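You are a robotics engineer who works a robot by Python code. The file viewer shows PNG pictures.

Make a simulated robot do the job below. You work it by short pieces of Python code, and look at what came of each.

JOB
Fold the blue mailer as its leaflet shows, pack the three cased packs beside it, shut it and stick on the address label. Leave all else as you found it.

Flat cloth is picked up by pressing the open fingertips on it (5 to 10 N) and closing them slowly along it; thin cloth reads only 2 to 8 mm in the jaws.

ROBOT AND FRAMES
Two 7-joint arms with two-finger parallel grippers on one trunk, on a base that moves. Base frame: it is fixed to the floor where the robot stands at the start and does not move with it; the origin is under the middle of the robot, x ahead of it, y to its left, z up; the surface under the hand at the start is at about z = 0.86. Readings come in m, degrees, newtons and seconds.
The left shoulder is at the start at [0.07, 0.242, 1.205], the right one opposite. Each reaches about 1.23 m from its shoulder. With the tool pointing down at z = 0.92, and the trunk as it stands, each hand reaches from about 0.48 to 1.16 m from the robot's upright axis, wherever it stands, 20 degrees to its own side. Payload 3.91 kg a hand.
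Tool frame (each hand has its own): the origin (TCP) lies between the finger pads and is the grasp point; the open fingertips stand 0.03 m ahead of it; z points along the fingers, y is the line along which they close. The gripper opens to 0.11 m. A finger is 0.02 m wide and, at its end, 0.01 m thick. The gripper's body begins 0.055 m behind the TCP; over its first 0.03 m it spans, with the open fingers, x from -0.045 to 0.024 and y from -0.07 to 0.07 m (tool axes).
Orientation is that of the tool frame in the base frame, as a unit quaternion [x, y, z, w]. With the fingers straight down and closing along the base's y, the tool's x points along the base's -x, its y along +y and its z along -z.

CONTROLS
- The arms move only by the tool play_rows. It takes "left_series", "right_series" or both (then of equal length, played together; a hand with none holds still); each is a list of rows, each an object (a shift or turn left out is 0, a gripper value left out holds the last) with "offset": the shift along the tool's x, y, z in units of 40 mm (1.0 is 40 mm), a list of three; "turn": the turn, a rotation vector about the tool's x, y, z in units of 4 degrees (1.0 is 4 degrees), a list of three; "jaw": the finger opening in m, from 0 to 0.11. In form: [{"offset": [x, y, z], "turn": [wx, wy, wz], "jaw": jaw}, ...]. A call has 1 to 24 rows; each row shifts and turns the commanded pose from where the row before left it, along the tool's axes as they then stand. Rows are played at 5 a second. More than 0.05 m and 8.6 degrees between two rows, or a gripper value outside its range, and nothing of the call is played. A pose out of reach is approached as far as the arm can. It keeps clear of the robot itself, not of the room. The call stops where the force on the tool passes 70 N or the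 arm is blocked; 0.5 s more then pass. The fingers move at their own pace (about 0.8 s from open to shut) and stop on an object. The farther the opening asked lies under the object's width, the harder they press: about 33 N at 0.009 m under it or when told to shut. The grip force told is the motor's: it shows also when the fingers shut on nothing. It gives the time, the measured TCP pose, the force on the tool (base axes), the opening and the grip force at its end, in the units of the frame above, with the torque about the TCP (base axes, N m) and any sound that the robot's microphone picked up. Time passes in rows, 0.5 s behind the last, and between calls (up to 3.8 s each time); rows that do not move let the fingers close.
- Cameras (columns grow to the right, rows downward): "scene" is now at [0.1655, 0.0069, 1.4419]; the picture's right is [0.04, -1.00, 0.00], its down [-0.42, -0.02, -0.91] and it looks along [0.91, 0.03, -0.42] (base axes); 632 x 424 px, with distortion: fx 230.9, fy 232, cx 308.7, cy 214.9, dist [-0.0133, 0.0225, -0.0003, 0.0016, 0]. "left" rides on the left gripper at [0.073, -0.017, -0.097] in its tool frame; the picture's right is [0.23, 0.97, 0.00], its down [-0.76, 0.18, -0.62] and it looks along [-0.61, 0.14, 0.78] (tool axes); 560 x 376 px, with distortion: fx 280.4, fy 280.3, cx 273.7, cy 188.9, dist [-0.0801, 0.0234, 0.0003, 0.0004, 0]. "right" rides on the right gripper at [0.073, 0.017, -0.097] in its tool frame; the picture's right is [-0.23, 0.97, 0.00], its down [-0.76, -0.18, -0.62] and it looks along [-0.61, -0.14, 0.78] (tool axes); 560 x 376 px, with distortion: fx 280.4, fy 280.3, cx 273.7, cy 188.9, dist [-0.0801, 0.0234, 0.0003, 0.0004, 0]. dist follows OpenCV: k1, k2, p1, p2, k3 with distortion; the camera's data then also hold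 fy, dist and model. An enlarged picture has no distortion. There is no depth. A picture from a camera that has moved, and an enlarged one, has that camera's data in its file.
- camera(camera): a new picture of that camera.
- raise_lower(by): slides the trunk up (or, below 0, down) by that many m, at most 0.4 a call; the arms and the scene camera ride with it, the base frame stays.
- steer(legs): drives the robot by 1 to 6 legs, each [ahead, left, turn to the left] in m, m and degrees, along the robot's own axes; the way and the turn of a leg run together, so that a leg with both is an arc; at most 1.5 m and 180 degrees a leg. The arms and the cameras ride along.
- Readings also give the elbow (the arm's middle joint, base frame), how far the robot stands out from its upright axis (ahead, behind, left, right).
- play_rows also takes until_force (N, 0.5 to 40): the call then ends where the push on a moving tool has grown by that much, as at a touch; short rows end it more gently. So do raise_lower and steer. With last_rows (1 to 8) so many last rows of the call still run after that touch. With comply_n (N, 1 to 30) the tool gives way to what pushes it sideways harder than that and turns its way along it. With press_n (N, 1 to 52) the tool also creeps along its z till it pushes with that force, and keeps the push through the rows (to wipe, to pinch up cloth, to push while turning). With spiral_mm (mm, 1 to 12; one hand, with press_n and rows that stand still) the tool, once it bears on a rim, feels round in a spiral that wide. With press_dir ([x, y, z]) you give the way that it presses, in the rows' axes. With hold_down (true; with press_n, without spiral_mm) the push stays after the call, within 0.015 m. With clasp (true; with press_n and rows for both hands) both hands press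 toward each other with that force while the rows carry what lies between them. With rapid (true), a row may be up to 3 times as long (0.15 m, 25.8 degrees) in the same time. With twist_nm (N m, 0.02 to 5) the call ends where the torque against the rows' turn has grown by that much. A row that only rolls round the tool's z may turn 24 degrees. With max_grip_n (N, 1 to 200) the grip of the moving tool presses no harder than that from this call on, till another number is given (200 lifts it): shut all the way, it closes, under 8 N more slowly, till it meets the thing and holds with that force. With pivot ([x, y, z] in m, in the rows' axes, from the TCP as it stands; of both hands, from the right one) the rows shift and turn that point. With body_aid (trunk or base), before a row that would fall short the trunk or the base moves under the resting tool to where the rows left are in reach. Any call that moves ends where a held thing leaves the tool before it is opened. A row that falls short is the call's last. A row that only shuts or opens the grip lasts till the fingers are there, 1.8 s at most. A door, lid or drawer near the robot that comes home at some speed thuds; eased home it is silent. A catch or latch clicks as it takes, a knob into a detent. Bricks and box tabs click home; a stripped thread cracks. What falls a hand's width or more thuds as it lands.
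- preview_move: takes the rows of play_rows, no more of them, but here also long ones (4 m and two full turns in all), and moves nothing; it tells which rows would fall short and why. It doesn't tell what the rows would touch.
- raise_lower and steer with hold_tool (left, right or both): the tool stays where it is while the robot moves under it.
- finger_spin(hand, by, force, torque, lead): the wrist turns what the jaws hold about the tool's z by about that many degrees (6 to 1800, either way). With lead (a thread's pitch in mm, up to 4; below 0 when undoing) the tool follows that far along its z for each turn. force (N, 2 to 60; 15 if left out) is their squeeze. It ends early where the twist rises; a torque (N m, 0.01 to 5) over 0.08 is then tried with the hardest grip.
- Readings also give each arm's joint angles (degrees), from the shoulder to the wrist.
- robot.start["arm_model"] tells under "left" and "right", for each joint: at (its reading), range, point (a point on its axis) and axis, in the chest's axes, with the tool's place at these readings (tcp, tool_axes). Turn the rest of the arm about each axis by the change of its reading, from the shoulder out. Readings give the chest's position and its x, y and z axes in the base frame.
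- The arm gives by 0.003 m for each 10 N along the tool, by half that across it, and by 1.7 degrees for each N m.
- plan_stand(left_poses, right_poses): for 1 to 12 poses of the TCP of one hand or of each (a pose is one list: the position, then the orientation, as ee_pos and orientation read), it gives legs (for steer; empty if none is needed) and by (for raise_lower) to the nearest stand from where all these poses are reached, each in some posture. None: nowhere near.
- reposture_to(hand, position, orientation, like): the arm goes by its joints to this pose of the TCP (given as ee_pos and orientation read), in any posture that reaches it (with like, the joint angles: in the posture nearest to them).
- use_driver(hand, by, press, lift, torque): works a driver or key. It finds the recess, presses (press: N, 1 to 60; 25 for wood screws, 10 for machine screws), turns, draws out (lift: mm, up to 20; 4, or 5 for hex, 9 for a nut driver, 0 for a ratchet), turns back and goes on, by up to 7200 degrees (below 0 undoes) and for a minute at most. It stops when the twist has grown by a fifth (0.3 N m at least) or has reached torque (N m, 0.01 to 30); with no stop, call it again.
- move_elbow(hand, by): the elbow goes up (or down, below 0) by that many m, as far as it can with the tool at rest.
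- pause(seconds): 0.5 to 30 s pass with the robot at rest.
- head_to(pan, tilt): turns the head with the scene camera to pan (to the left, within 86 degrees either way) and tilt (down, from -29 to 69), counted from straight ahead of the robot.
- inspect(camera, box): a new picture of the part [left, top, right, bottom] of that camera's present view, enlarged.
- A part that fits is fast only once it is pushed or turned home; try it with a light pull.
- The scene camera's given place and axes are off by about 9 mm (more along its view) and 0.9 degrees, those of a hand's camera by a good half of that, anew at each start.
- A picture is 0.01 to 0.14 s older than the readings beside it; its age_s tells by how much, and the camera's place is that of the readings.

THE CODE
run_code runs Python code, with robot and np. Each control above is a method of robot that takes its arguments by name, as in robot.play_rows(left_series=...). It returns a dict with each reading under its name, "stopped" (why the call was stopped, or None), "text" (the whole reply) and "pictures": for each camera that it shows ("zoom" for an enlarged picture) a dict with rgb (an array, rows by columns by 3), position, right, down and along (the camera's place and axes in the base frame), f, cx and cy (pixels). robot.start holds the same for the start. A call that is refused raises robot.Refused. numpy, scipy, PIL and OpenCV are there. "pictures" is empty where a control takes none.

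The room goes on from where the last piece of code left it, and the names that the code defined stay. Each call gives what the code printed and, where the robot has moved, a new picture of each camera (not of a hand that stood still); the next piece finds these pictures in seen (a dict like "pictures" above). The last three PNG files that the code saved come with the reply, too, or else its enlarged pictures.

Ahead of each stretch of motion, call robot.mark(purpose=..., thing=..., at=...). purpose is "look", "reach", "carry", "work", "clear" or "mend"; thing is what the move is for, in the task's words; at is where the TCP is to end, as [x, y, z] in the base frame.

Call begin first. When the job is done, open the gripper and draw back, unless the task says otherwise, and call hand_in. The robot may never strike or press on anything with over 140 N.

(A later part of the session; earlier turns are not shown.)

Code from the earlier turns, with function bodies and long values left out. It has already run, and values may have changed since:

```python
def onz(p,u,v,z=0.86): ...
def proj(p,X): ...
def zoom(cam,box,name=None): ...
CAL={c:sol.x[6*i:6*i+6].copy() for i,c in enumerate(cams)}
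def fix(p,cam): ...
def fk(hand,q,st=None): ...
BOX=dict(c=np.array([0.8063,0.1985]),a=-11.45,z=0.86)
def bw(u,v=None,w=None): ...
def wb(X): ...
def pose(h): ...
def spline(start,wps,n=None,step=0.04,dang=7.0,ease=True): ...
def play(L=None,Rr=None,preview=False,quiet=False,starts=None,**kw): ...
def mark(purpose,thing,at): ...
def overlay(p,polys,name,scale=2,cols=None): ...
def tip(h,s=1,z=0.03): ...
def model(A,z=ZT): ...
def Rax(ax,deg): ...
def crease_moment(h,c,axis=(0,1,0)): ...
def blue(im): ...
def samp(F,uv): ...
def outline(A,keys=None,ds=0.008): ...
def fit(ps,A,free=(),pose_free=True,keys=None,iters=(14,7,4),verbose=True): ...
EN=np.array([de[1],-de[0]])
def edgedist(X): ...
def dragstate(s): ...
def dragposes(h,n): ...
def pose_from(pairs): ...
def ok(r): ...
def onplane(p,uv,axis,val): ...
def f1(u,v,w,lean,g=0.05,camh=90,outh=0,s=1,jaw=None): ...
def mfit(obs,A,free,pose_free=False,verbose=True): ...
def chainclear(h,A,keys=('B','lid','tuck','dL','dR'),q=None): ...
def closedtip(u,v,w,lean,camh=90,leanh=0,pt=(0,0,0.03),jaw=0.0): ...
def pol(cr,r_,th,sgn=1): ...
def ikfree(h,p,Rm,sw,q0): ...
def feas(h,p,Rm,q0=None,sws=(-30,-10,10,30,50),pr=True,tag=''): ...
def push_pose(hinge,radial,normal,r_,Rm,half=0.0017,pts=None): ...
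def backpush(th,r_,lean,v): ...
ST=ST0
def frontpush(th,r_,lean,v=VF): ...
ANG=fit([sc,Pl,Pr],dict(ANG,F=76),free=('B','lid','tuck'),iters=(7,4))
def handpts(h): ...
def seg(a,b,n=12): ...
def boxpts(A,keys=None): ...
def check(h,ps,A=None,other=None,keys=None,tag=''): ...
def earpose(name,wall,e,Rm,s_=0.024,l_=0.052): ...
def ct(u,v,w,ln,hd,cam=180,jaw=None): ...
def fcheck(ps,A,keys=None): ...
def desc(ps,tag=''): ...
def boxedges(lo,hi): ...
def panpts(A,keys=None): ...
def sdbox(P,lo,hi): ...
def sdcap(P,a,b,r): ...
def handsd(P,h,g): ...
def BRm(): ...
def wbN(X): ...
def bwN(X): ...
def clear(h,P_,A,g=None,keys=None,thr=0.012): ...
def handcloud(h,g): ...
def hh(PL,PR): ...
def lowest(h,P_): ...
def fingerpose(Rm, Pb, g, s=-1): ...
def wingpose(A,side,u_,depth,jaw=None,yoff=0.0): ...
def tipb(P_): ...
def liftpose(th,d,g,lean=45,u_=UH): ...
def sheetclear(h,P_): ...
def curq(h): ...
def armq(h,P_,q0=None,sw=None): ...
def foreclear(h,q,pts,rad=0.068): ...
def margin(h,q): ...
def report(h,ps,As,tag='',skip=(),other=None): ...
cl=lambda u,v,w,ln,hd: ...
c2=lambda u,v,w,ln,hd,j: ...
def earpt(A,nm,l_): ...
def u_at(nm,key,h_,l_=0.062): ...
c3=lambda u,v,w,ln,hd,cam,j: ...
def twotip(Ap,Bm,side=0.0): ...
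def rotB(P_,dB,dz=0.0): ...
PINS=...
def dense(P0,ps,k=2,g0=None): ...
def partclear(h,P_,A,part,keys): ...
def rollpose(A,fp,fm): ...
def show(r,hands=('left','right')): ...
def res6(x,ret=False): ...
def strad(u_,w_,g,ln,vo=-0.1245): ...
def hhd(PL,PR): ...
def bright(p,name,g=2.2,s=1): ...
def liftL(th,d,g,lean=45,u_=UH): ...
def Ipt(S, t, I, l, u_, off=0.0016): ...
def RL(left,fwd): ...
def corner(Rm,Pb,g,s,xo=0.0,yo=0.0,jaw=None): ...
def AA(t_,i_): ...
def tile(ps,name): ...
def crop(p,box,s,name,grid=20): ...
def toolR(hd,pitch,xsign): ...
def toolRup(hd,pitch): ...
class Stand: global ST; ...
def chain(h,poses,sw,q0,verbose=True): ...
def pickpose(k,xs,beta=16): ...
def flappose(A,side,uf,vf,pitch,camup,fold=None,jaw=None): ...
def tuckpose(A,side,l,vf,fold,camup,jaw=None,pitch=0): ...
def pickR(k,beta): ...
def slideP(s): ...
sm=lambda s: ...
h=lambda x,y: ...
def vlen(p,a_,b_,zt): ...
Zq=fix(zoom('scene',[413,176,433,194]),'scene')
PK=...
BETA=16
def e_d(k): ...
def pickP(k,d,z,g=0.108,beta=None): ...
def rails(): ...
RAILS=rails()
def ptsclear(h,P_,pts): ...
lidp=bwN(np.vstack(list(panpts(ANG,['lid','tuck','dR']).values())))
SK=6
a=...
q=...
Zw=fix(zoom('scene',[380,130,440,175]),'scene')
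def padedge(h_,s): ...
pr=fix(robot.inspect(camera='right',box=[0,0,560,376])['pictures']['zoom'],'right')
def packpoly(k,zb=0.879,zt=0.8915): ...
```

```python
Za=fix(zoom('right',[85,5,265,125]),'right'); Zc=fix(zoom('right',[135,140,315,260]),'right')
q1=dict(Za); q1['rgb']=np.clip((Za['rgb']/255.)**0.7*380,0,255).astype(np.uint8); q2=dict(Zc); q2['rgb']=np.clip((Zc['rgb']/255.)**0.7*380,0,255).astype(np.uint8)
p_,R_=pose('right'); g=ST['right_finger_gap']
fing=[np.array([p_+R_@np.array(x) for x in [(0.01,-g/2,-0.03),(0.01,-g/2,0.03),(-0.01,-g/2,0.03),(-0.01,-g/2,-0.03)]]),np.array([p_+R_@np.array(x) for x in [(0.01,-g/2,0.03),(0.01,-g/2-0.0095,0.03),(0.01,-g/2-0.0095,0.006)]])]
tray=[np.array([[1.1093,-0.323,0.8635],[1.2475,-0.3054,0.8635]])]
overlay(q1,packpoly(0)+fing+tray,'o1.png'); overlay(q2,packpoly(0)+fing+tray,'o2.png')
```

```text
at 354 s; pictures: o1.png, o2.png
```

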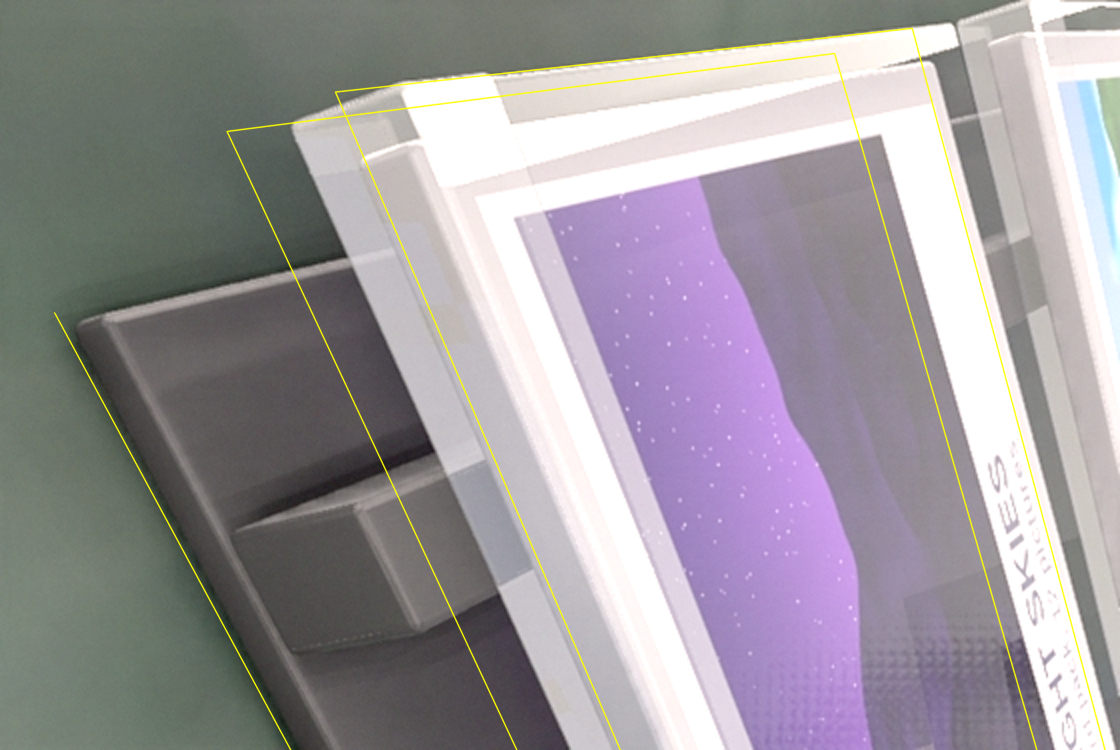

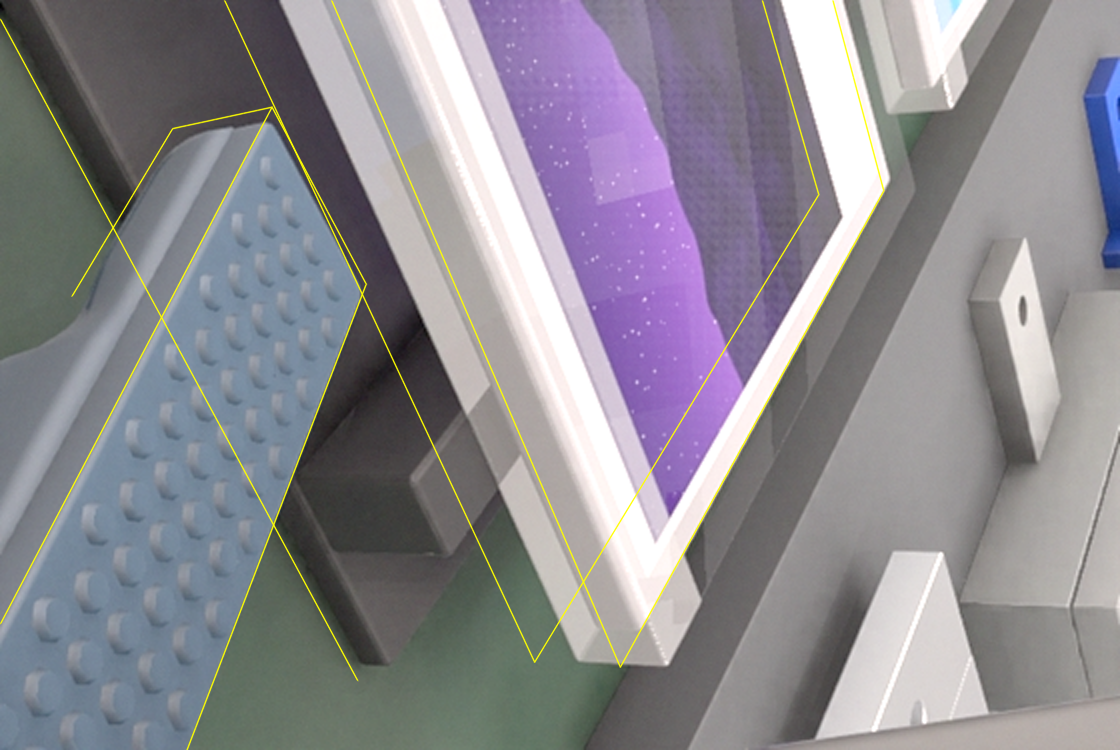

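```python
from scipy.optimize import least_squares
pb,pt=packpoly(0)
obsP=[(Za,pb[0],(295,124)),(Za,pt[0],(404,83)),(Za,pt[1],(953,23)),(Za,np.array([1.2475,-0.3054,0.8635]),(106,317)),(Zc,pb[3],(580,660)),(Zc,pt[3],(668,665)),(Zc,pt[2],(912,178)),(Zc,np.array([1.1093,-0.323,0.8635]),(390,661))]
def res(x,raw=False): return np.concatenate([(proj(p['raw'] if raw else p,(X+x[:3])[None])[0]-h(*uv)) for p,X,uv in obsP])
for raw in (False,True):
    s=least_squares(res,np.zeros(3),args=(raw,)); print(raw,np.round(s.x,4),np.round(s.fun,1))
print(CAL['right'], CAL['left'], CAL['scene'])
print(pose('right')[0], fk('right',curq('right'))[1])
```

```text
False [-0.0005 -0.0023  0.0047] [-2.6  0.5 -1.9  1.3 -1.5  0.6  5.5 -5.6 -2.3 -2.3 -3.1 -2.4  0.3  4.2  5.2  6.4]
True [-0.0026 -0.0026  0.0064] [-1.1 -0.2  0.4  1.1 -0.9  0.2  5.9 -6.4 -4.1 -1.4 -4.7 -1.3 -2.   4.6  3.4  7.2]
[ 0.0028 -0.0074  0.0037 -0.0008 -0.0007 -0.0004] [ 0.0082  0.0094 -0.0072  0.0007 -0.001  -0.0017] [-0.0037 -0.0006  0.0033  0.0005  0.0036 -0.0078]
[ 1.1737 -0.2938  0.9572] [ 1.169  -0.2934  0.9645]
at 354 s; pictures: none, as the robot has not moved
```

```python
a=[pickP(0,-0.012,0.892),pickP(0,-0.006,0.887),pickP(0,-0.003,0.883)]+[pickP(0,-0.003,z_) for z_ in (0.8805,0.878,0.876,0.874,0.872,0.870,0.868)]
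r=play(Rr=a,until_force=5,quiet=None)
print(padedge('right',-1))
Zc=fix(zoom('right',[110,90,290,260]),'right'); bright(Zc,'c1.png',2.2,2)
```

```text
t 356.2 stopped: stopped in row 9 (right hand): the force on the tool changed by as much as was asked; the commanded pose now lies on the row's line, as far along as the tool got
  right TCP(box) [ 0.2523 -0.4128  0.0768] z [ 0.0929 -0.9583 -0.2703] F(box) [ 2.1 -0.2  3.3] gap 0.1077 grip 0.1 q [72.4, 17.7, -119.1, 54.0, -145.9, 98.8, 45.5] elb [0.7885, -0.3543, 1.2984]
  > right joints allow a turn about the tool's z of: [130.0, -220.0]
  > stops so far: 2, the hardest at 138 N
  > stopped in row 9 (right hand): the force on the tool changed by as much as was asked; the commanded pose now lies on the row's line, as far along as the tool got
  EXTRA {'stopped in row 9 (right hand)': "the force on the tool changed by as much as was asked; the commanded pose now lies on the row's line, as far along as the tool got"}
[ 1.1812 -0.3245  0.8769]
at 356 s; pictures: scene, right, c1.png
```

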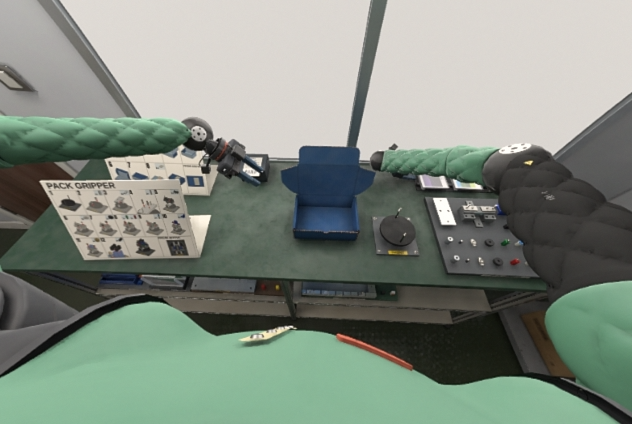

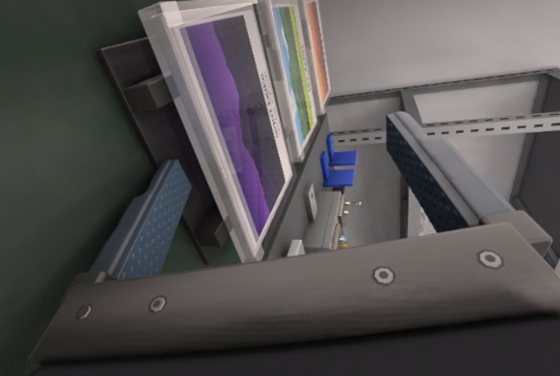

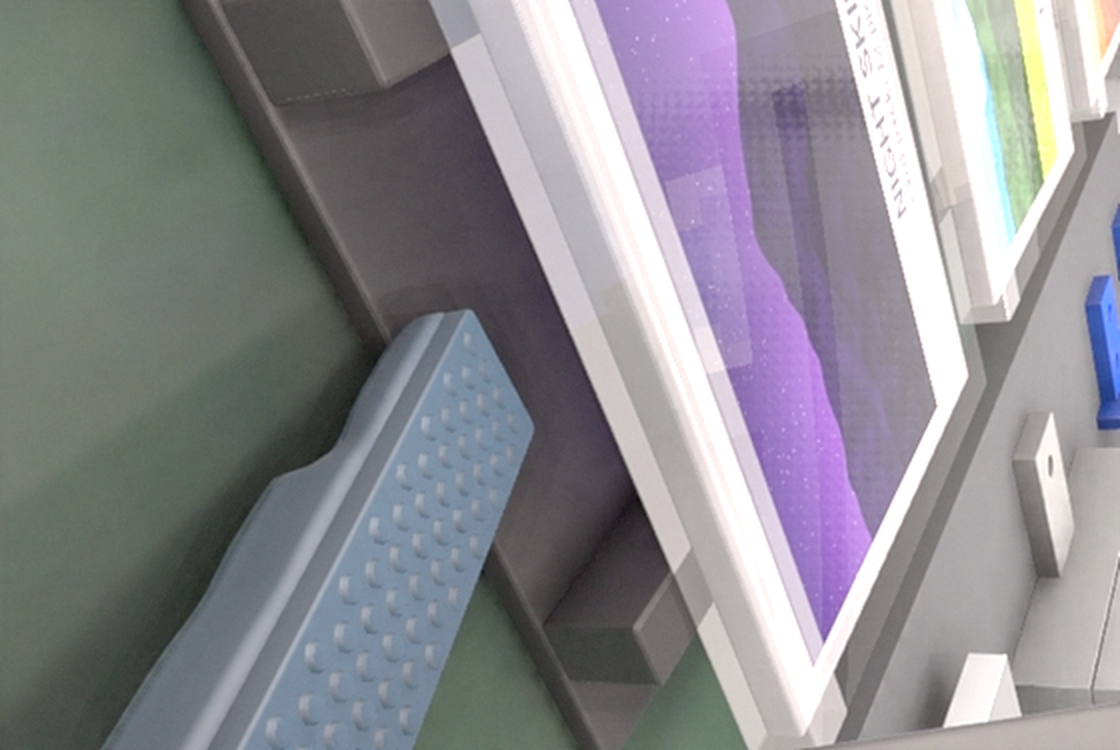

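```python
DZ=0.0047
p_,R_=pose('right')
a=[(p_+np.array([0,0,0.002])+e_d(0)*d_,R_,0.108) for d_ in (0.001,0.008,0.015,0.020)]
r=ok(play(Rr=a,quiet=None))
print(padedge('right',-1))
Zc=fix(zoom('right',[110,90,290,260]),'right'); bright(Zc,'c1.png',2.2,2)
```

```text
t 357.9 stopped: None
  right TCP(box) [ 0.25   -0.4316  0.0766] z [ 0.0947 -0.9577 -0.2716] F(box) [-0.6  0.1 -0.1] gap 0.1082 grip 0.1 q [72.7, 19.1, -119.4, 54.2, -146.2, 97.8, 45.3] elb [0.7874, -0.3681, 1.3011]
  > right joints allow a turn about the tool's z of: [130.0, -220.0]
  > stops so far: 2, the hardest at 138 N
[ 1.1817 -0.3432  0.8764]
at 358 s; pictures: scene, right, c1.png
```

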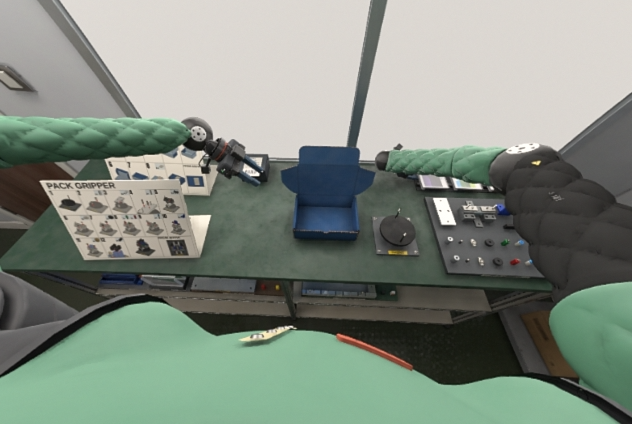

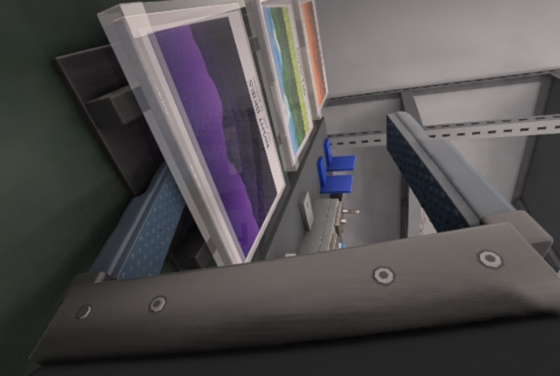

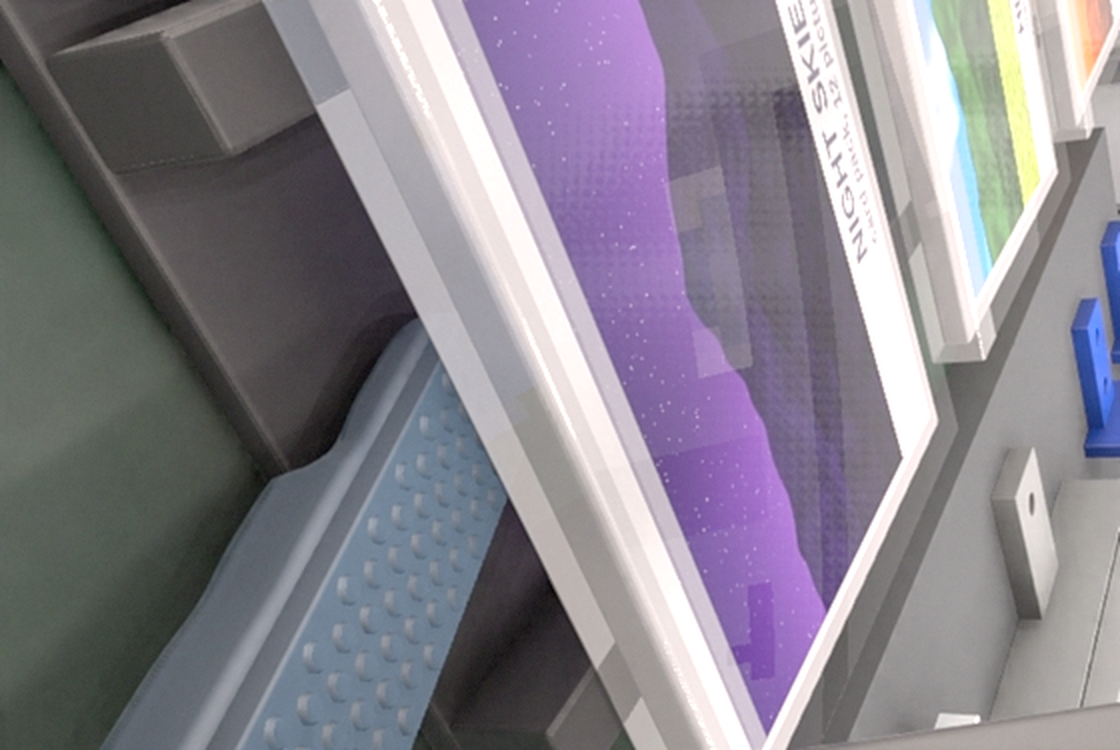

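```python
pe=padedge('right',-1)
for uv in ((415,318),(510,497),(316,108)):
    X=onz(Zc,*h(*uv),0.8837); print(np.round(X,4),'depth',round(float((pe-X)@e_d(0)),4))
```

```text
[ 1.1946 -0.3261  0.8837] depth 0.0152
[ 1.1695 -0.3303  0.8837] depth 0.0144
[ 1.2184 -0.3237  0.8837] depth 0.0145
at 358 s; pictures: none, as the robot has not moved
```

```python
p_,R_=pose('right'); p1=p_+e_d(0)*0.003+np.array([0,0,0.0005])
a=[(p1,R_,0.108),(p1,R_,0.108),(p1,R_,0.0)]
r=ok(play(Rr=a,max_grip_n=24,quiet=None))
mark('carry','first cased pack',bw(0,0,0.14))
p_,R_=pose('right')
r=ok(play(Rr=[(p_+np.array([-0.001,0,0.008]),R_,0.0),(p_+np.array([-0.006,0,0.028]),R_,0.0)],quiet=None)); print(r['right_moment'])
pr=fix(robot.inspect(camera='right',box=[0,0,560,376])['pictures']['zoom'],'right')
def heldpack(P_,d=0.018,lo=0.0,sk=None,th=0.0125):
    Ru=P_[1]@Rax([0,1,0],-(SK if sk is None else sk)); T=P_[0]+0.03*P_[1][:,2]
    c=[(0.0785+lo,-d),(0.0785+lo,0.115-d),(-0.0785+lo,0.115-d),(-0.0785+lo,-d),(0.0785+lo,-d)]
    return [np.array([T+Ru@np.array([x,y,z]) for x,z in c]) for y in (-th/2,th/2)]
overlay(pr,heldpack(pose('right')),'o2.png')
```

```text
t 362.1 stopped: None
  right TCP(box) [ 0.2499 -0.4343  0.0774] z [ 0.0951 -0.9555 -0.2793] F(box) [-0.3  0.  -0.9] gap 0.013 grip 19.1 q [72.8, 19.4, -119.2, 54.6, -146.0, 97.5, 45.3] elb [0.7837, -0.3703, 1.3043]
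  > right joints allow a turn about the tool's z of: [130.0, -220.0]
  > stops so far: 2, the hardest at 138 N
t 363.1 stopped: None
  right TCP(box) [ 0.2444 -0.433   0.1068] z [ 0.0951 -0.9555 -0.2793] F(box) [ 0.1 -0.1 -1.7] gap 0.013 grip 19.7 q [75.1, 21.5, -119.0, 59.4, -145.8, 99.8, 45.5] elb [0.7895, -0.3885, 1.3219]
  > right joints allow a turn about the tool's z of: [130.0, -220.0]
  > stops so far: 2, the hardest at 138 N
[0.07, 0.01, -0.03]
at 363 s; pictures: scene, right, o2.png
```

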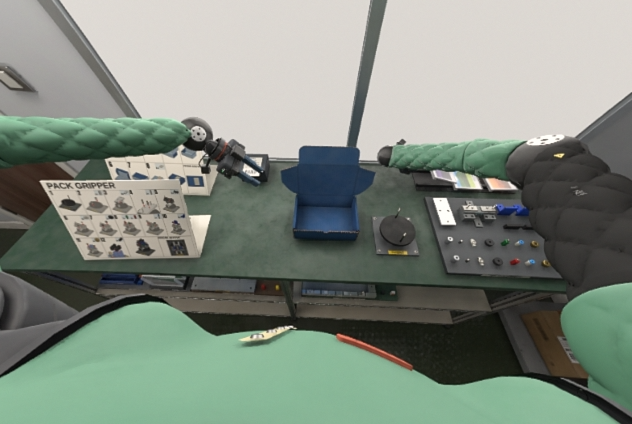

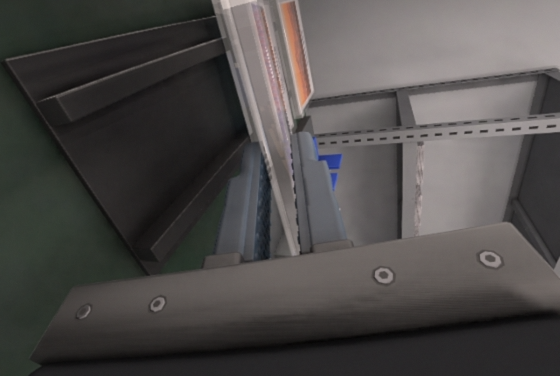

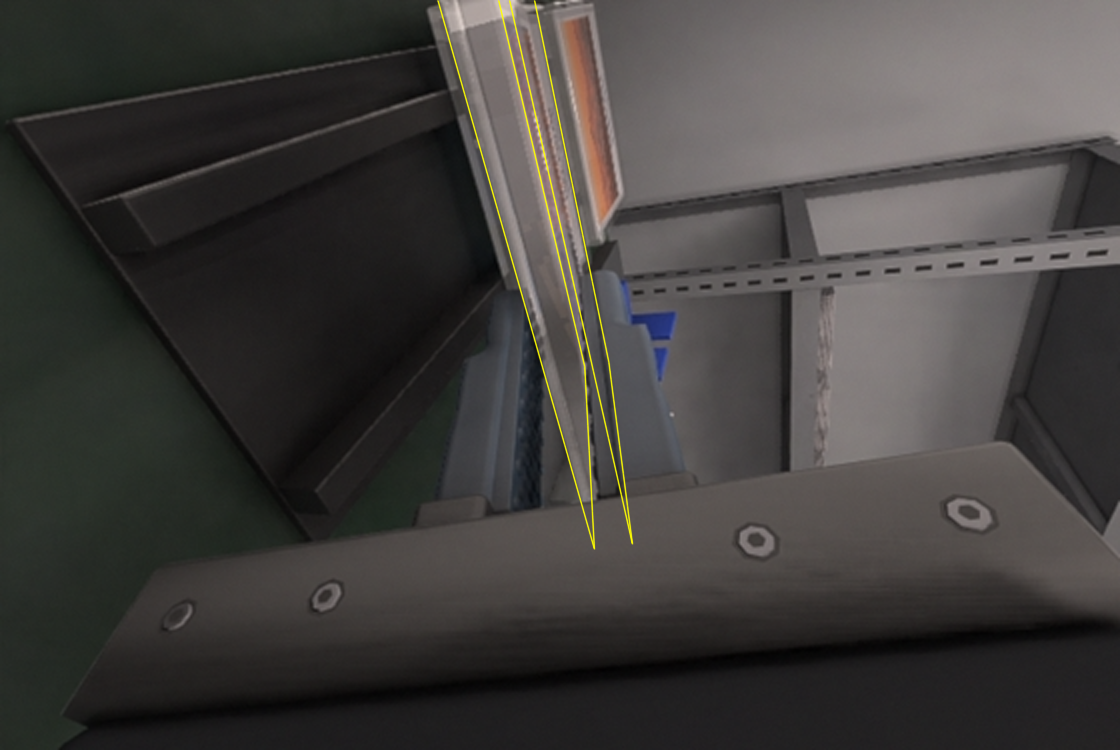

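```python
from scipy.spatial import cKDTree
BP=72
def placeR(beta=None): return toolR(BOX['a'],BP if beta is None else beta,1)@Rax([0,1,0],SK)
def heldP(Fb_u,Fb_w,v=0.0,d=0.018,beta=None,th=0.013):
    """pinched pack with its far lower edge at (Fb_u,Fb_w)"""
    b_=np.radians(BP if beta is None else beta); Rm=placeR(beta)
    T=np.array([Fb_u,v,Fb_w])+(0.115-d)*np.array([-np.cos(b_),0,np.sin(b_)])+th/2*np.array([np.sin(b_),0,np.cos(b_)])
    return (bw(*T)-0.03*Rm[:,2],Rm,0.0)
def packcloud(P_,d=0.018):
    Ru=P_[1]@Rax([0,1,0],-SK); T=P_[0]+0.03*P_[1][:,2]
    G=np.array([(x,y,z) for x in np.linspace(-0.0785,0.0785,17) for z in np.linspace(-d,0.115-d,13) for y in (-0.0065,0.0065)]); return T+G@Ru.T
def carrycheck(ps,held=True,sw=25):
    allp=bwN(np.vstack(list(panpts(ANG).values()))); Tr=cKDTree(allp); Tp=cKDTree(PINS); q=None; lidp=bwN(np.vstack(list(panpts(ANG,['lid','tuck','dR','dL']).values())))
    for P_ in ps:
        q=armq('right',P_,q,sw=sw); Pg=(P_[0],P_[1],0.013 if held else P_[2]); C=packcloud(P_); Hc=handcloud('right',Pg[2])@P_[1].T+P_[0]
        print(np.round(P_[0],3),('pack-box %d pins %d low %d'%(Tr.query(C)[0].min()*1000,Tp.query(C)[0].min()*1000,(C[:,2].min()-0.86)*1000)) if held else 'low %d'%lowest('right',Pg)[0],ptsclear('right',Pg,allp),ptsclear('right',Pg,PINS),'fore',foreclear('right',q,lidp),'hh',hh(pose('left')+(0.05,),Pg),'dep',round(float(edgedist(Hc).max()),3),margin('right',q))
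def carrypath(start):
    W=[(np.array([1.11,-0.31,1.06]),toolR(-55,32,1)@Rax([0,1,0],SK),0.0),(np.array([0.92,-0.17,1.14]),toolR(-18,58,1)@Rax([0,1,0],SK),0.0),heldP(0.015,0.125,-0.045,beta=70),heldP(0.045,0.075,0.0)]
    return spline(start,W,step=0.042,dang=7.5)
a=carrypath(pose('right')); print(len(a)); carrycheck(a)
pv=play(Rr=a,preview=True)
```

```text
18
[ 1.167 -0.331  0.981] pack-box 283 pins 234 low 74 {} {} fore 60 hh 396 dep 0.574 17
[ 1.155 -0.328  1.005] pack-box 282 pins 231 low 90 {} {} fore 54 hh 389 dep 0.552 17
[ 1.14  -0.323  1.027] pack-box 278 pins 227 low 105 {} {} fore 48 hh 387 dep 0.527 16
[ 1.123 -0.316  1.048] pack-box 266 pins 223 low 118 {} {} fore 58 hh 392 dep 0.499 16
[ 1.103 -0.307  1.065] pack-box 245 pins 217 low 129 {} {} fore 79 hh 404 dep 0.471 16
[ 1.076 -0.293  1.083] pack-box 210 pins 205 low 138 {} {} fore 106 hh 414 dep 0.438 17
[ 1.041 -0.273  1.101] pack-box 164 pins 185 low 148 {} {} fore 137 hh 421 dep 0.4 19
[ 1.004 -0.248  1.117] pack-box 117 pins 164 low 158 {} {} fore 161 hh 426 dep 0.362 20
[ 0.968 -0.22   1.13 ] pack-box 80 pins 135 low 165 {} {} fore 184 hh 402 dep 0.33 19
[ 0.937 -0.191  1.138] pack-box 40 pins 102 low 169 {} {} fore 202 hh 380 dep 0.303 18
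[ 0.914 -0.161  1.14 ] pack-box 1 pins 73 low 167 {} {} fore 209 hh 357 dep 0.285 18
[ 0.895 -0.125  1.137] pack-box 3 pins 54 low 161 {} {} fore 207 hh 322 dep 0.269 18
[ 0.876 -0.083  1.131] pack-box 25 pins 60 low 153 {} {} fore 203 hh 282 dep 0.256 18
[ 0.862 -0.041  1.122] pack-box 44 pins 95 low 142 {} {} fore 196 hh 243 dep 0.249 19
[ 0.854 -0.002  1.111] pack-box 55 pins 135 low 130 {} {} fore 185 hh 207 dep 0.248 21
[0.857 0.029 1.095] pack-box 38 pins 167 low 113 {} {} fore 166 hh 174 dep 0.26 22
[0.872 0.051 1.071] pack-box 30 pins 187 low 88 {} {} fore 137 hh 145 dep 0.278 22
[0.881 0.061 1.058] pack-box 28 pins 197 low 75 {} {} fore 120 hh 132 dep 0.289 22
preview 18 every row is in reach
at 363 s; pictures: scene
```

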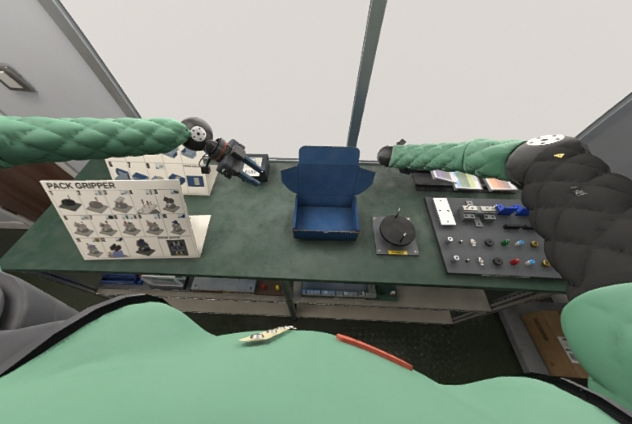

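```python
def carrypath(start,first=None):
    W=[first or (np.array([1.10,-0.32,1.06]),toolR(-55,34,1)@Rax([0,1,0],SK),0.0),(np.array([0.875,-0.20,1.145]),toolR(-16,62,1)@Rax([0,1,0],SK),0.0),heldP(0.005,0.125,-0.055,beta=71),heldP(0.048,0.06,0.0)]
    return spline(start,W,step=0.044,dang=7.8)
a=carrypath(pose('right')); print(len(a)); carrycheck(a)
pv=play(Rr=a,preview=True)
```

```text
20
[ 1.166 -0.332  0.98 ] pack-box 283 pins 234 low 72 {} {} fore 61 hh 397 dep 0.574 17
[ 1.154 -0.33   1.002] pack-box 282 pins 231 low 86 {} {} fore 55 hh 391 dep 0.552 18
[ 1.139 -0.328  1.023] pack-box 281 pins 227 low 99 {} {} fore 50 hh 391 dep 0.527 17
[ 1.121 -0.324  1.042] pack-box 272 pins 223 low 112 {} {} fore 61 hh 399 dep 0.5 17
[ 1.101 -0.32   1.06 ] pack-box 255 pins 219 low 123 {} {} fore 83 hh 413 dep 0.47 16
[ 1.073 -0.313  1.076] pack-box 226 pins 211 low 131 {} {} fore 111 hh 428 dep 0.437 17
[ 1.036 -0.301  1.093] pack-box 185 pins 191 low 140 {} {} fore 144 hh 439 dep 0.396 19
[ 0.993 -0.284  1.11 ] pack-box 143 pins 167 low 150 {} {} fore 180 hh 450 dep 0.351 19
[ 0.951 -0.264  1.125] pack-box 112 pins 137 low 159 {} {} fore 213 hh 440 dep 0.307 17
[ 0.913 -0.242  1.136] pack-box 90 pins 99 low 166 {} {} fore 238 hh 422 dep 0.273 16
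[ 0.886 -0.217  1.143] pack-box 68 pins 69 low 169 {} {} fore 254 hh 405 dep 0.248 15
[ 0.872 -0.192  1.145] pack-box 44 pins 56 low 169 {} {} fore 255 hh 386 dep 0.238 15
[ 0.864 -0.157  1.142] pack-box 45 pins 51 low 164 {} {} fore 243 hh 353 dep 0.235 15
[ 0.857 -0.115  1.136] pack-box 54 pins 48 low 156 {} {} fore 228 hh 313 dep 0.235 15
[ 0.851 -0.07   1.127] pack-box 61 pins 72 low 146 {} {} fore 212 hh 271 dep 0.237 17
[ 0.848 -0.028  1.117] pack-box 60 pins 111 low 135 {} {} fore 196 hh 232 dep 0.24 19
[0.847 0.006 1.104] pack-box 47 pins 145 low 122 {} {} fore 181 hh 199 dep 0.247 21
[0.859 0.034 1.081] pack-box 26 pins 171 low 98 {} {} fore 155 hh 164 dep 0.263 22
[0.875 0.053 1.056] pack-box 28 pins 188 low 73 {} {} fore 126 hh 138 dep 0.282 22
[0.884 0.062 1.043] pack-box 23 pins 196 low 59 {} {} fore 111 hh 127 dep 0.292 22
preview 20 every row is in reach
at 363 s; pictures: scene
```

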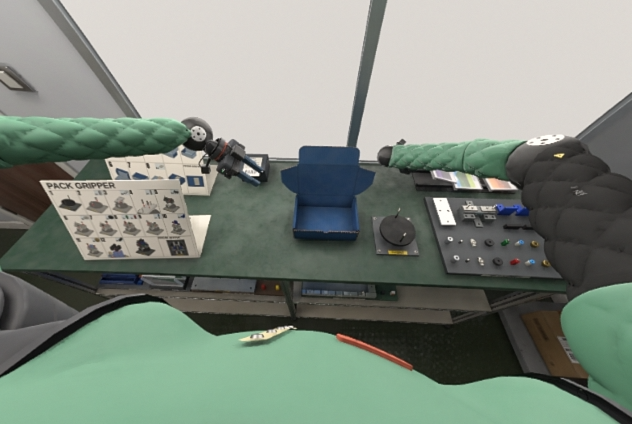

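```python
mark('carry','first cased pack',heldP(0.064,0.0032)[0])
r=ok(play(Rr=a,quiet=None))
Zb=fix(zoom('scene',[272,140,392,245]),'scene')
m,_=model(ANG); overlay(Zb,[bw(v) for v in m.values()]+heldpack(pose('right')),'o1.png')
pr=fix(robot.inspect(camera='right',box=[0,0,560,376])['pictures']['zoom'],'right'); overlay(pr,[bw(v) for v in m.values()]+heldpack(pose('right')),'o2.png')
pl=fix(robot.inspect(camera='left',box=[150,0,430,230])['pictures']['zoom'],'left'); overlay(pl,[bw(v) for v in m.values()]+heldpack(pose('right')),'o3.png')
```

```text
t 367.6 stopped: None
  right TCP(box) [ 0.0127 -0.0043  0.1802] z [ 0.3048  0.1004 -0.9471] F(box) [ 0.6  0.2 -1.8] gap 0.013 grip 19.4 q [88.3, 25.5, -116.7, 114.0, -123.9, 59.3, 1.9] elb [0.7964, -0.4239, 1.4372]
  > right joints allow a turn about the tool's z of: [220.0, -200.0]
  > stops so far: 2, the hardest at 138 N
at 368 s; pictures: scene, right, o1.png, o2.png, o3.png
```

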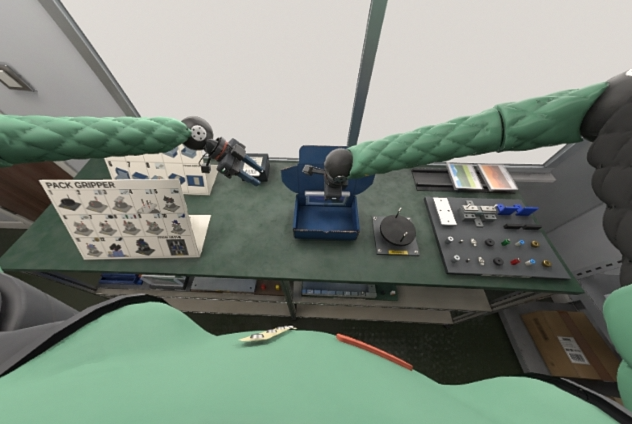

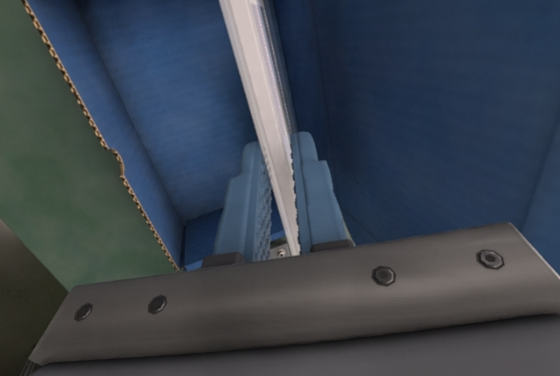

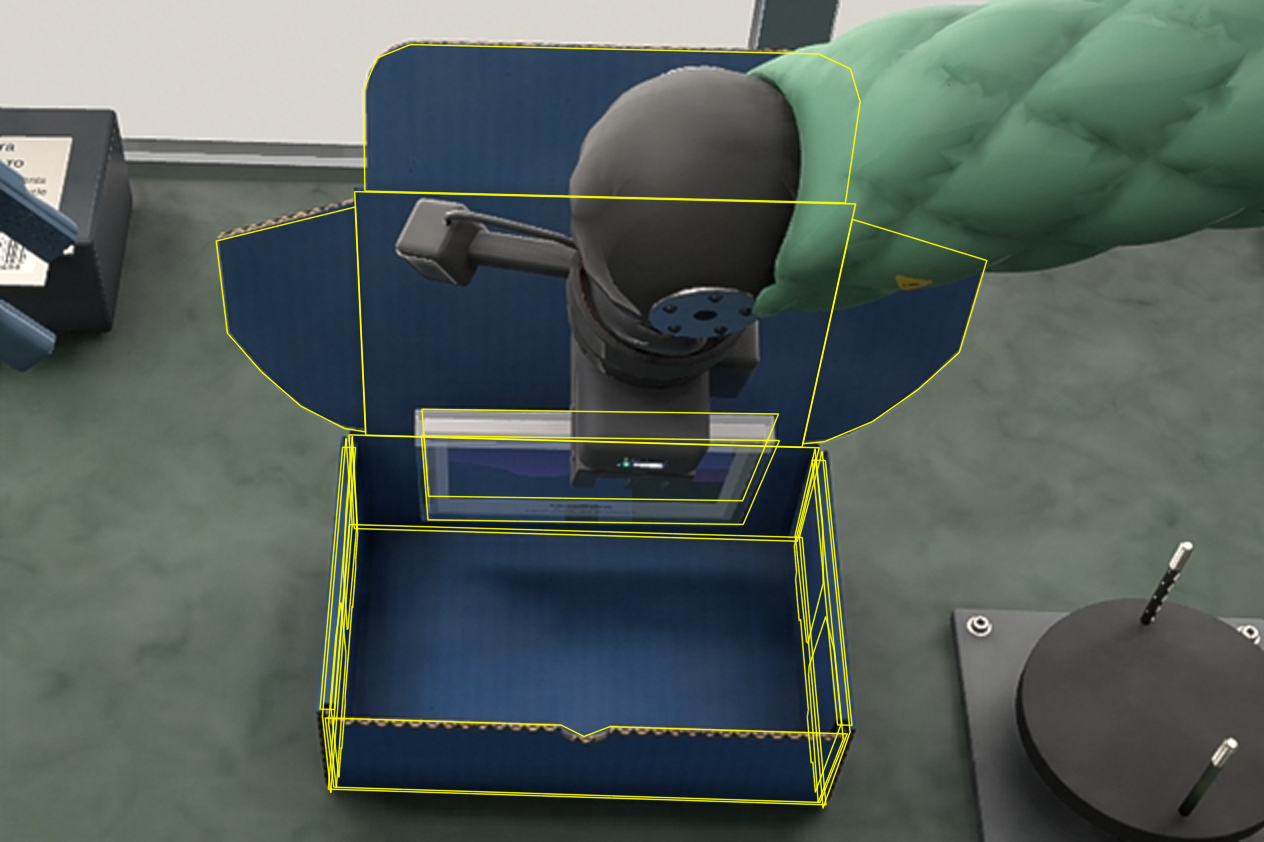

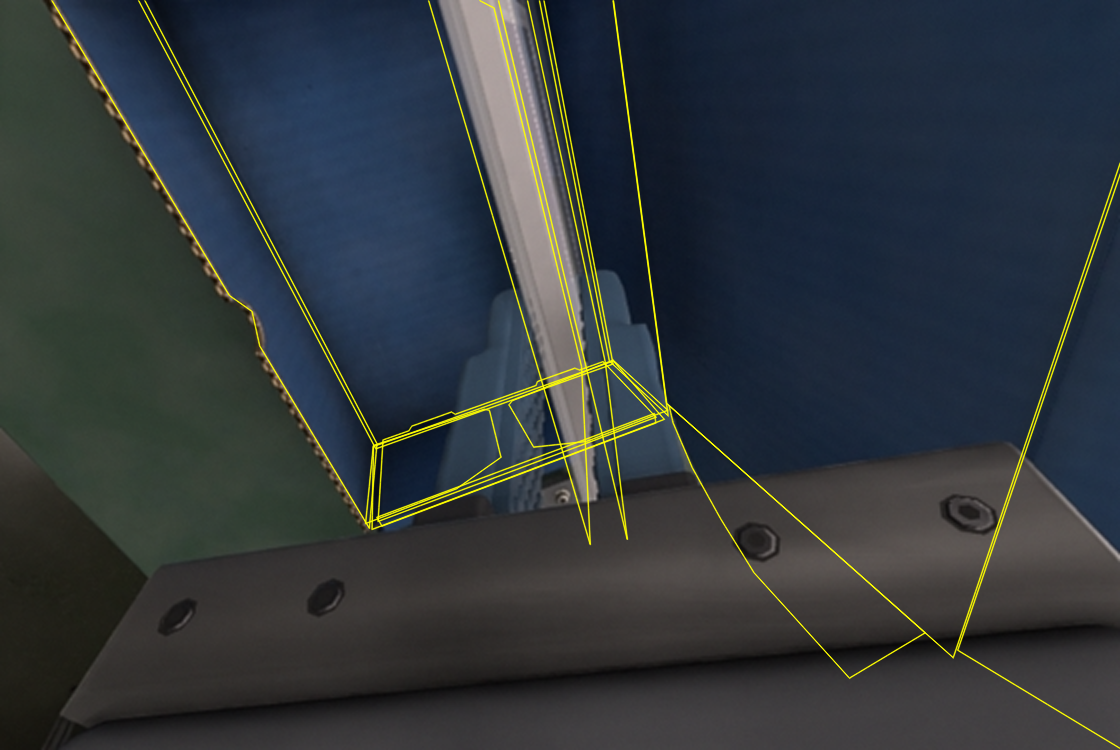

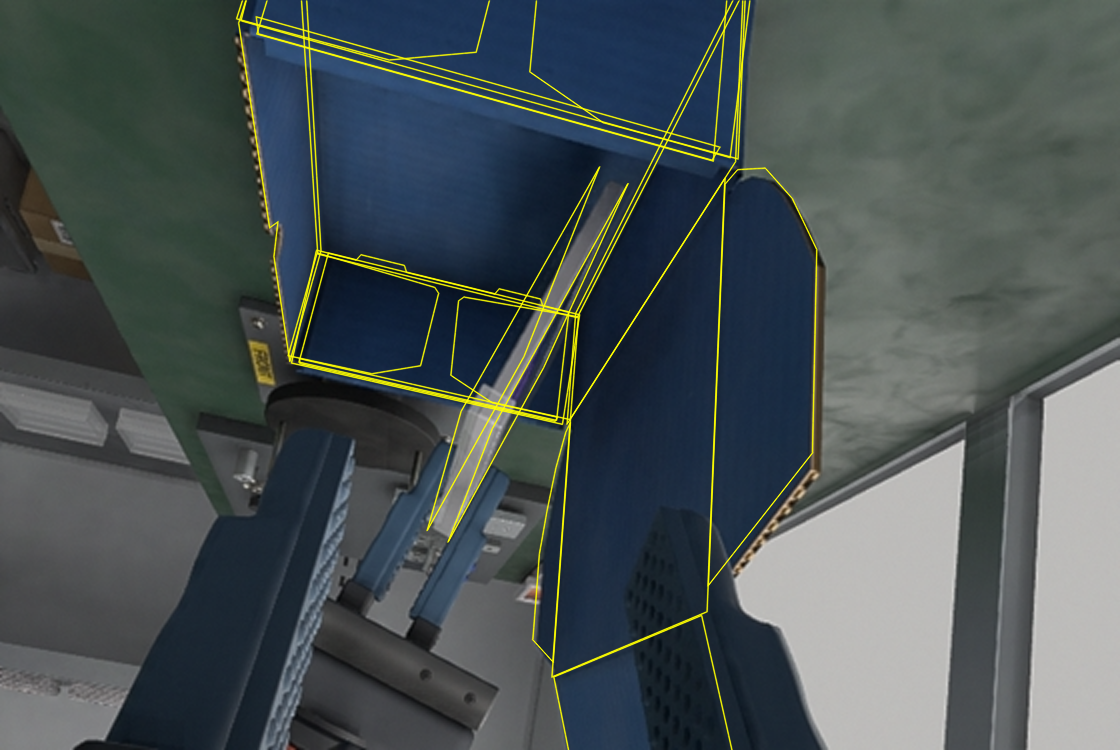

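```python
a=spline(pose('right'),[heldP(0.061,0.035),heldP(0.064,0.013)],step=0.022)
r=ok(play(Rr=a,quiet=None))
r=play(Rr=[heldP(0.064,w_) for w_ in (0.010,0.007,0.0045,0.002,-0.0005,-0.003)],until_force=4,quiet=None)
def farlow():
    p_,R_=pose('right'); Ru=R_@Rax([0,1,0],-SK); return wb(p_+0.03*R_[:,2]+Ru@np.array([0,-0.0065,0.097]))
print(farlow())
pl=fix(robot.inspect(camera='left',box=[190,0,390,190])['pictures']['zoom'],'left'); overlay(pl,[bw(v) for v in m.values()]+heldpack(pose('right')),'o3.png')
```

```text
t 368.8 stopped: None
  right TCP(box) [ 0.0315 -0.0036  0.1347] z [ 0.309   0.108  -0.9449] F(box) [ 0.6  0.  -1.3] gap 0.013 grip 19.4 q [84.6, 24.2, -117.6, 108.9, -126.6, 56.3, 1.9] elb [0.7956, -0.4144, 1.4129]
  > right joints allow a turn about the tool's z of: [220.0, -190.0]
  > stops so far: 2, the hardest at 138 N
t 370.2 stopped: stopped in row 4 (right hand): the force on the tool changed by as much as was asked; the commanded pose now lies on the row's line, as far along as the tool got
  right TCP(box) [ 0.0318 -0.0032  0.1305] z [ 0.3054  0.1009 -0.9469] F(box) [-0.5 -0.2 -0.9] gap 0.013 grip 19.5 q [84.3, 23.8, -117.8, 108.3, -126.6, 56.5, 1.3] elb [0.7948, -0.4082, 1.41]
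  > right joints allow a turn about the tool's z of: [220.0, -190.0]
  > stops so far: 2, the hardest at 138 N
  > stopped in row 4 (right hand): the force on the tool changed by as much as was asked; the commanded pose now lies on the row's line, as far along as the tool got
  EXTRA {'stopped in row 4 (right hand)': "the force on the tool changed by as much as was asked; the commanded pose now lies on the row's line, as far along as the tool got"}
[ 0.0645 -0.0005  0.0078]
at 370 s; pictures: scene, right, o3.png
```

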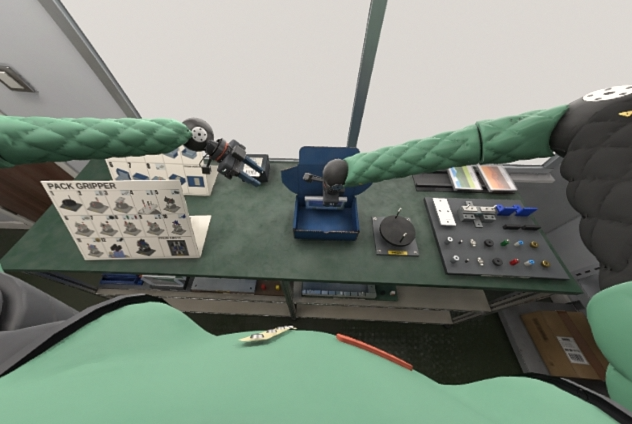

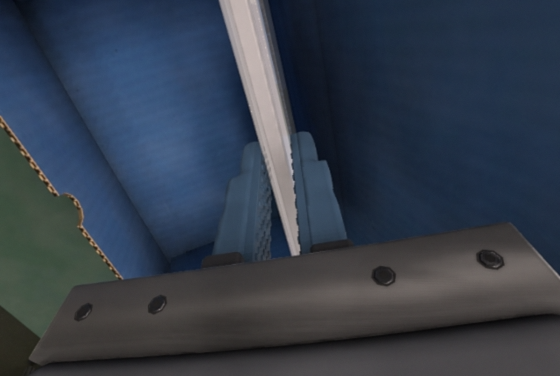

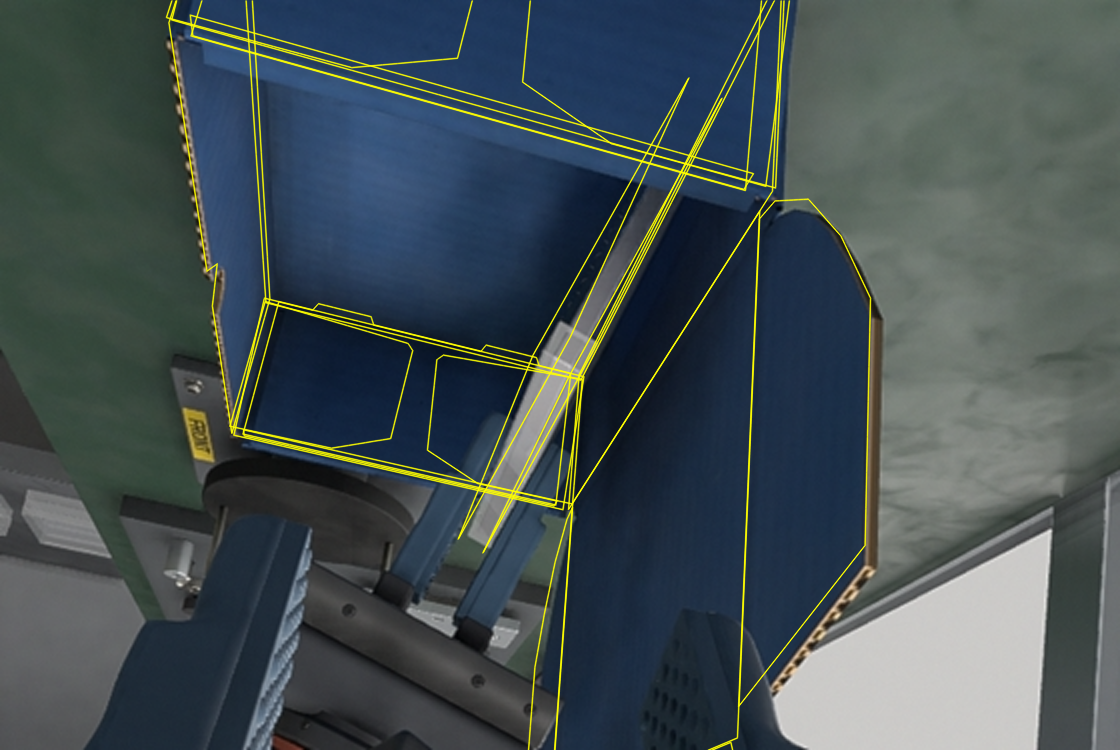

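```python
def laydown(hf,d=0.017,v=0.0,uend=0.0765):
    Rm=placeR(); b_=np.radians(BP); e=np.array([np.cos(b_),0,-np.sin(b_)]); out=[]
    def P(T,g): return (bw(*T)-0.03*Rm[:,2]+g/2*Rm[:,1],Rm,g)
    for th,g in [(71,0.020),(69,0.020),(64,0.026),(57,0.033),(50,0.041),(43,0.050),(36,0.060),(29,0.070),(22,0.078),(16,0.082),(12.5,0.082)]:
        t=np.radians(th); N=np.array([uend-0.0125*np.sin(t)-0.115*np.cos(t),v,hf+0.115*np.sin(t)]); T=N+d*e; T[2]=max(T[2],hf+0.0055); out.append(P(T,g))
    for u_ in (uend-0.115+0.003,uend-0.115,uend-0.115-0.0025,uend-0.115-0.004): out.append(P(np.array([u_,v,hf+0.0052]),0.082))
    return out
a=laydown(0.007)
for P_ in a[::2]+[a[-1]]: print(tipb(P_),{k:float(v) for k,v in clear('right',P_,ANG,thr=0.012).items()})
mark('carry','first cased pack (lay it flat)',a[-1][0])
r=ok(play(Rr=a,max_grip_n=200,quiet=None))
print(tip('right',-1))
pr=fix(robot.inspect(camera='right',box=[0,0,560,376])['pictures']['zoom'],'right'); overlay(pr,[bw(v) for v in m.values()],'o2.png')
pl=fix(robot.inspect(camera='left',box=[190,0,390,190])['pictures']['zoom'],'left'); overlay(pl,[bw(v) for v in m.values()],'o3.png')
```

```text
[ 0.042 -0.     0.103] {}
[0.032 0.    0.098] {}
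[0.018 0.    0.085] {}
[ 0.01  -0.     0.068] {}
[0.008 0.    0.046] {}
[0.006 0.    0.028] {'f-/base': 8.3}
[ 0.    -0.     0.025] {'f-/base': 4.9, 'f-/F': 8.4, 'body/F': 8.3}
[-0.004 -0.     0.025] {'f-/base': 4.9, 'f-/F': 4.6, 'body/F': 7.0}
[-0.004 -0.     0.025] {'f-/base': 4.9, 'f-/F': 4.6, 'body/F': 7.0}
t 373.4 stopped: None
  right TCP(box) [-0.0137 -0.0023  0.0532] z [ 0.3053  0.1076 -0.9461] F(box) [-0.3  0.   0.3] gap 0.0824 grip 0.0 q [78.0, 23.5, -120.1, 108.0, -135.3, 55.7, 5.9] elb [0.7872, -0.4051, 1.3481]
  > right joints allow a turn about the tool's z of: [220.0, -200.0]
  > stops so far: 2, the hardest at 138 N
[-0.0437  0.0007  0.0121]
at 373 s; pictures: scene, right, o2.png, o3.png
```

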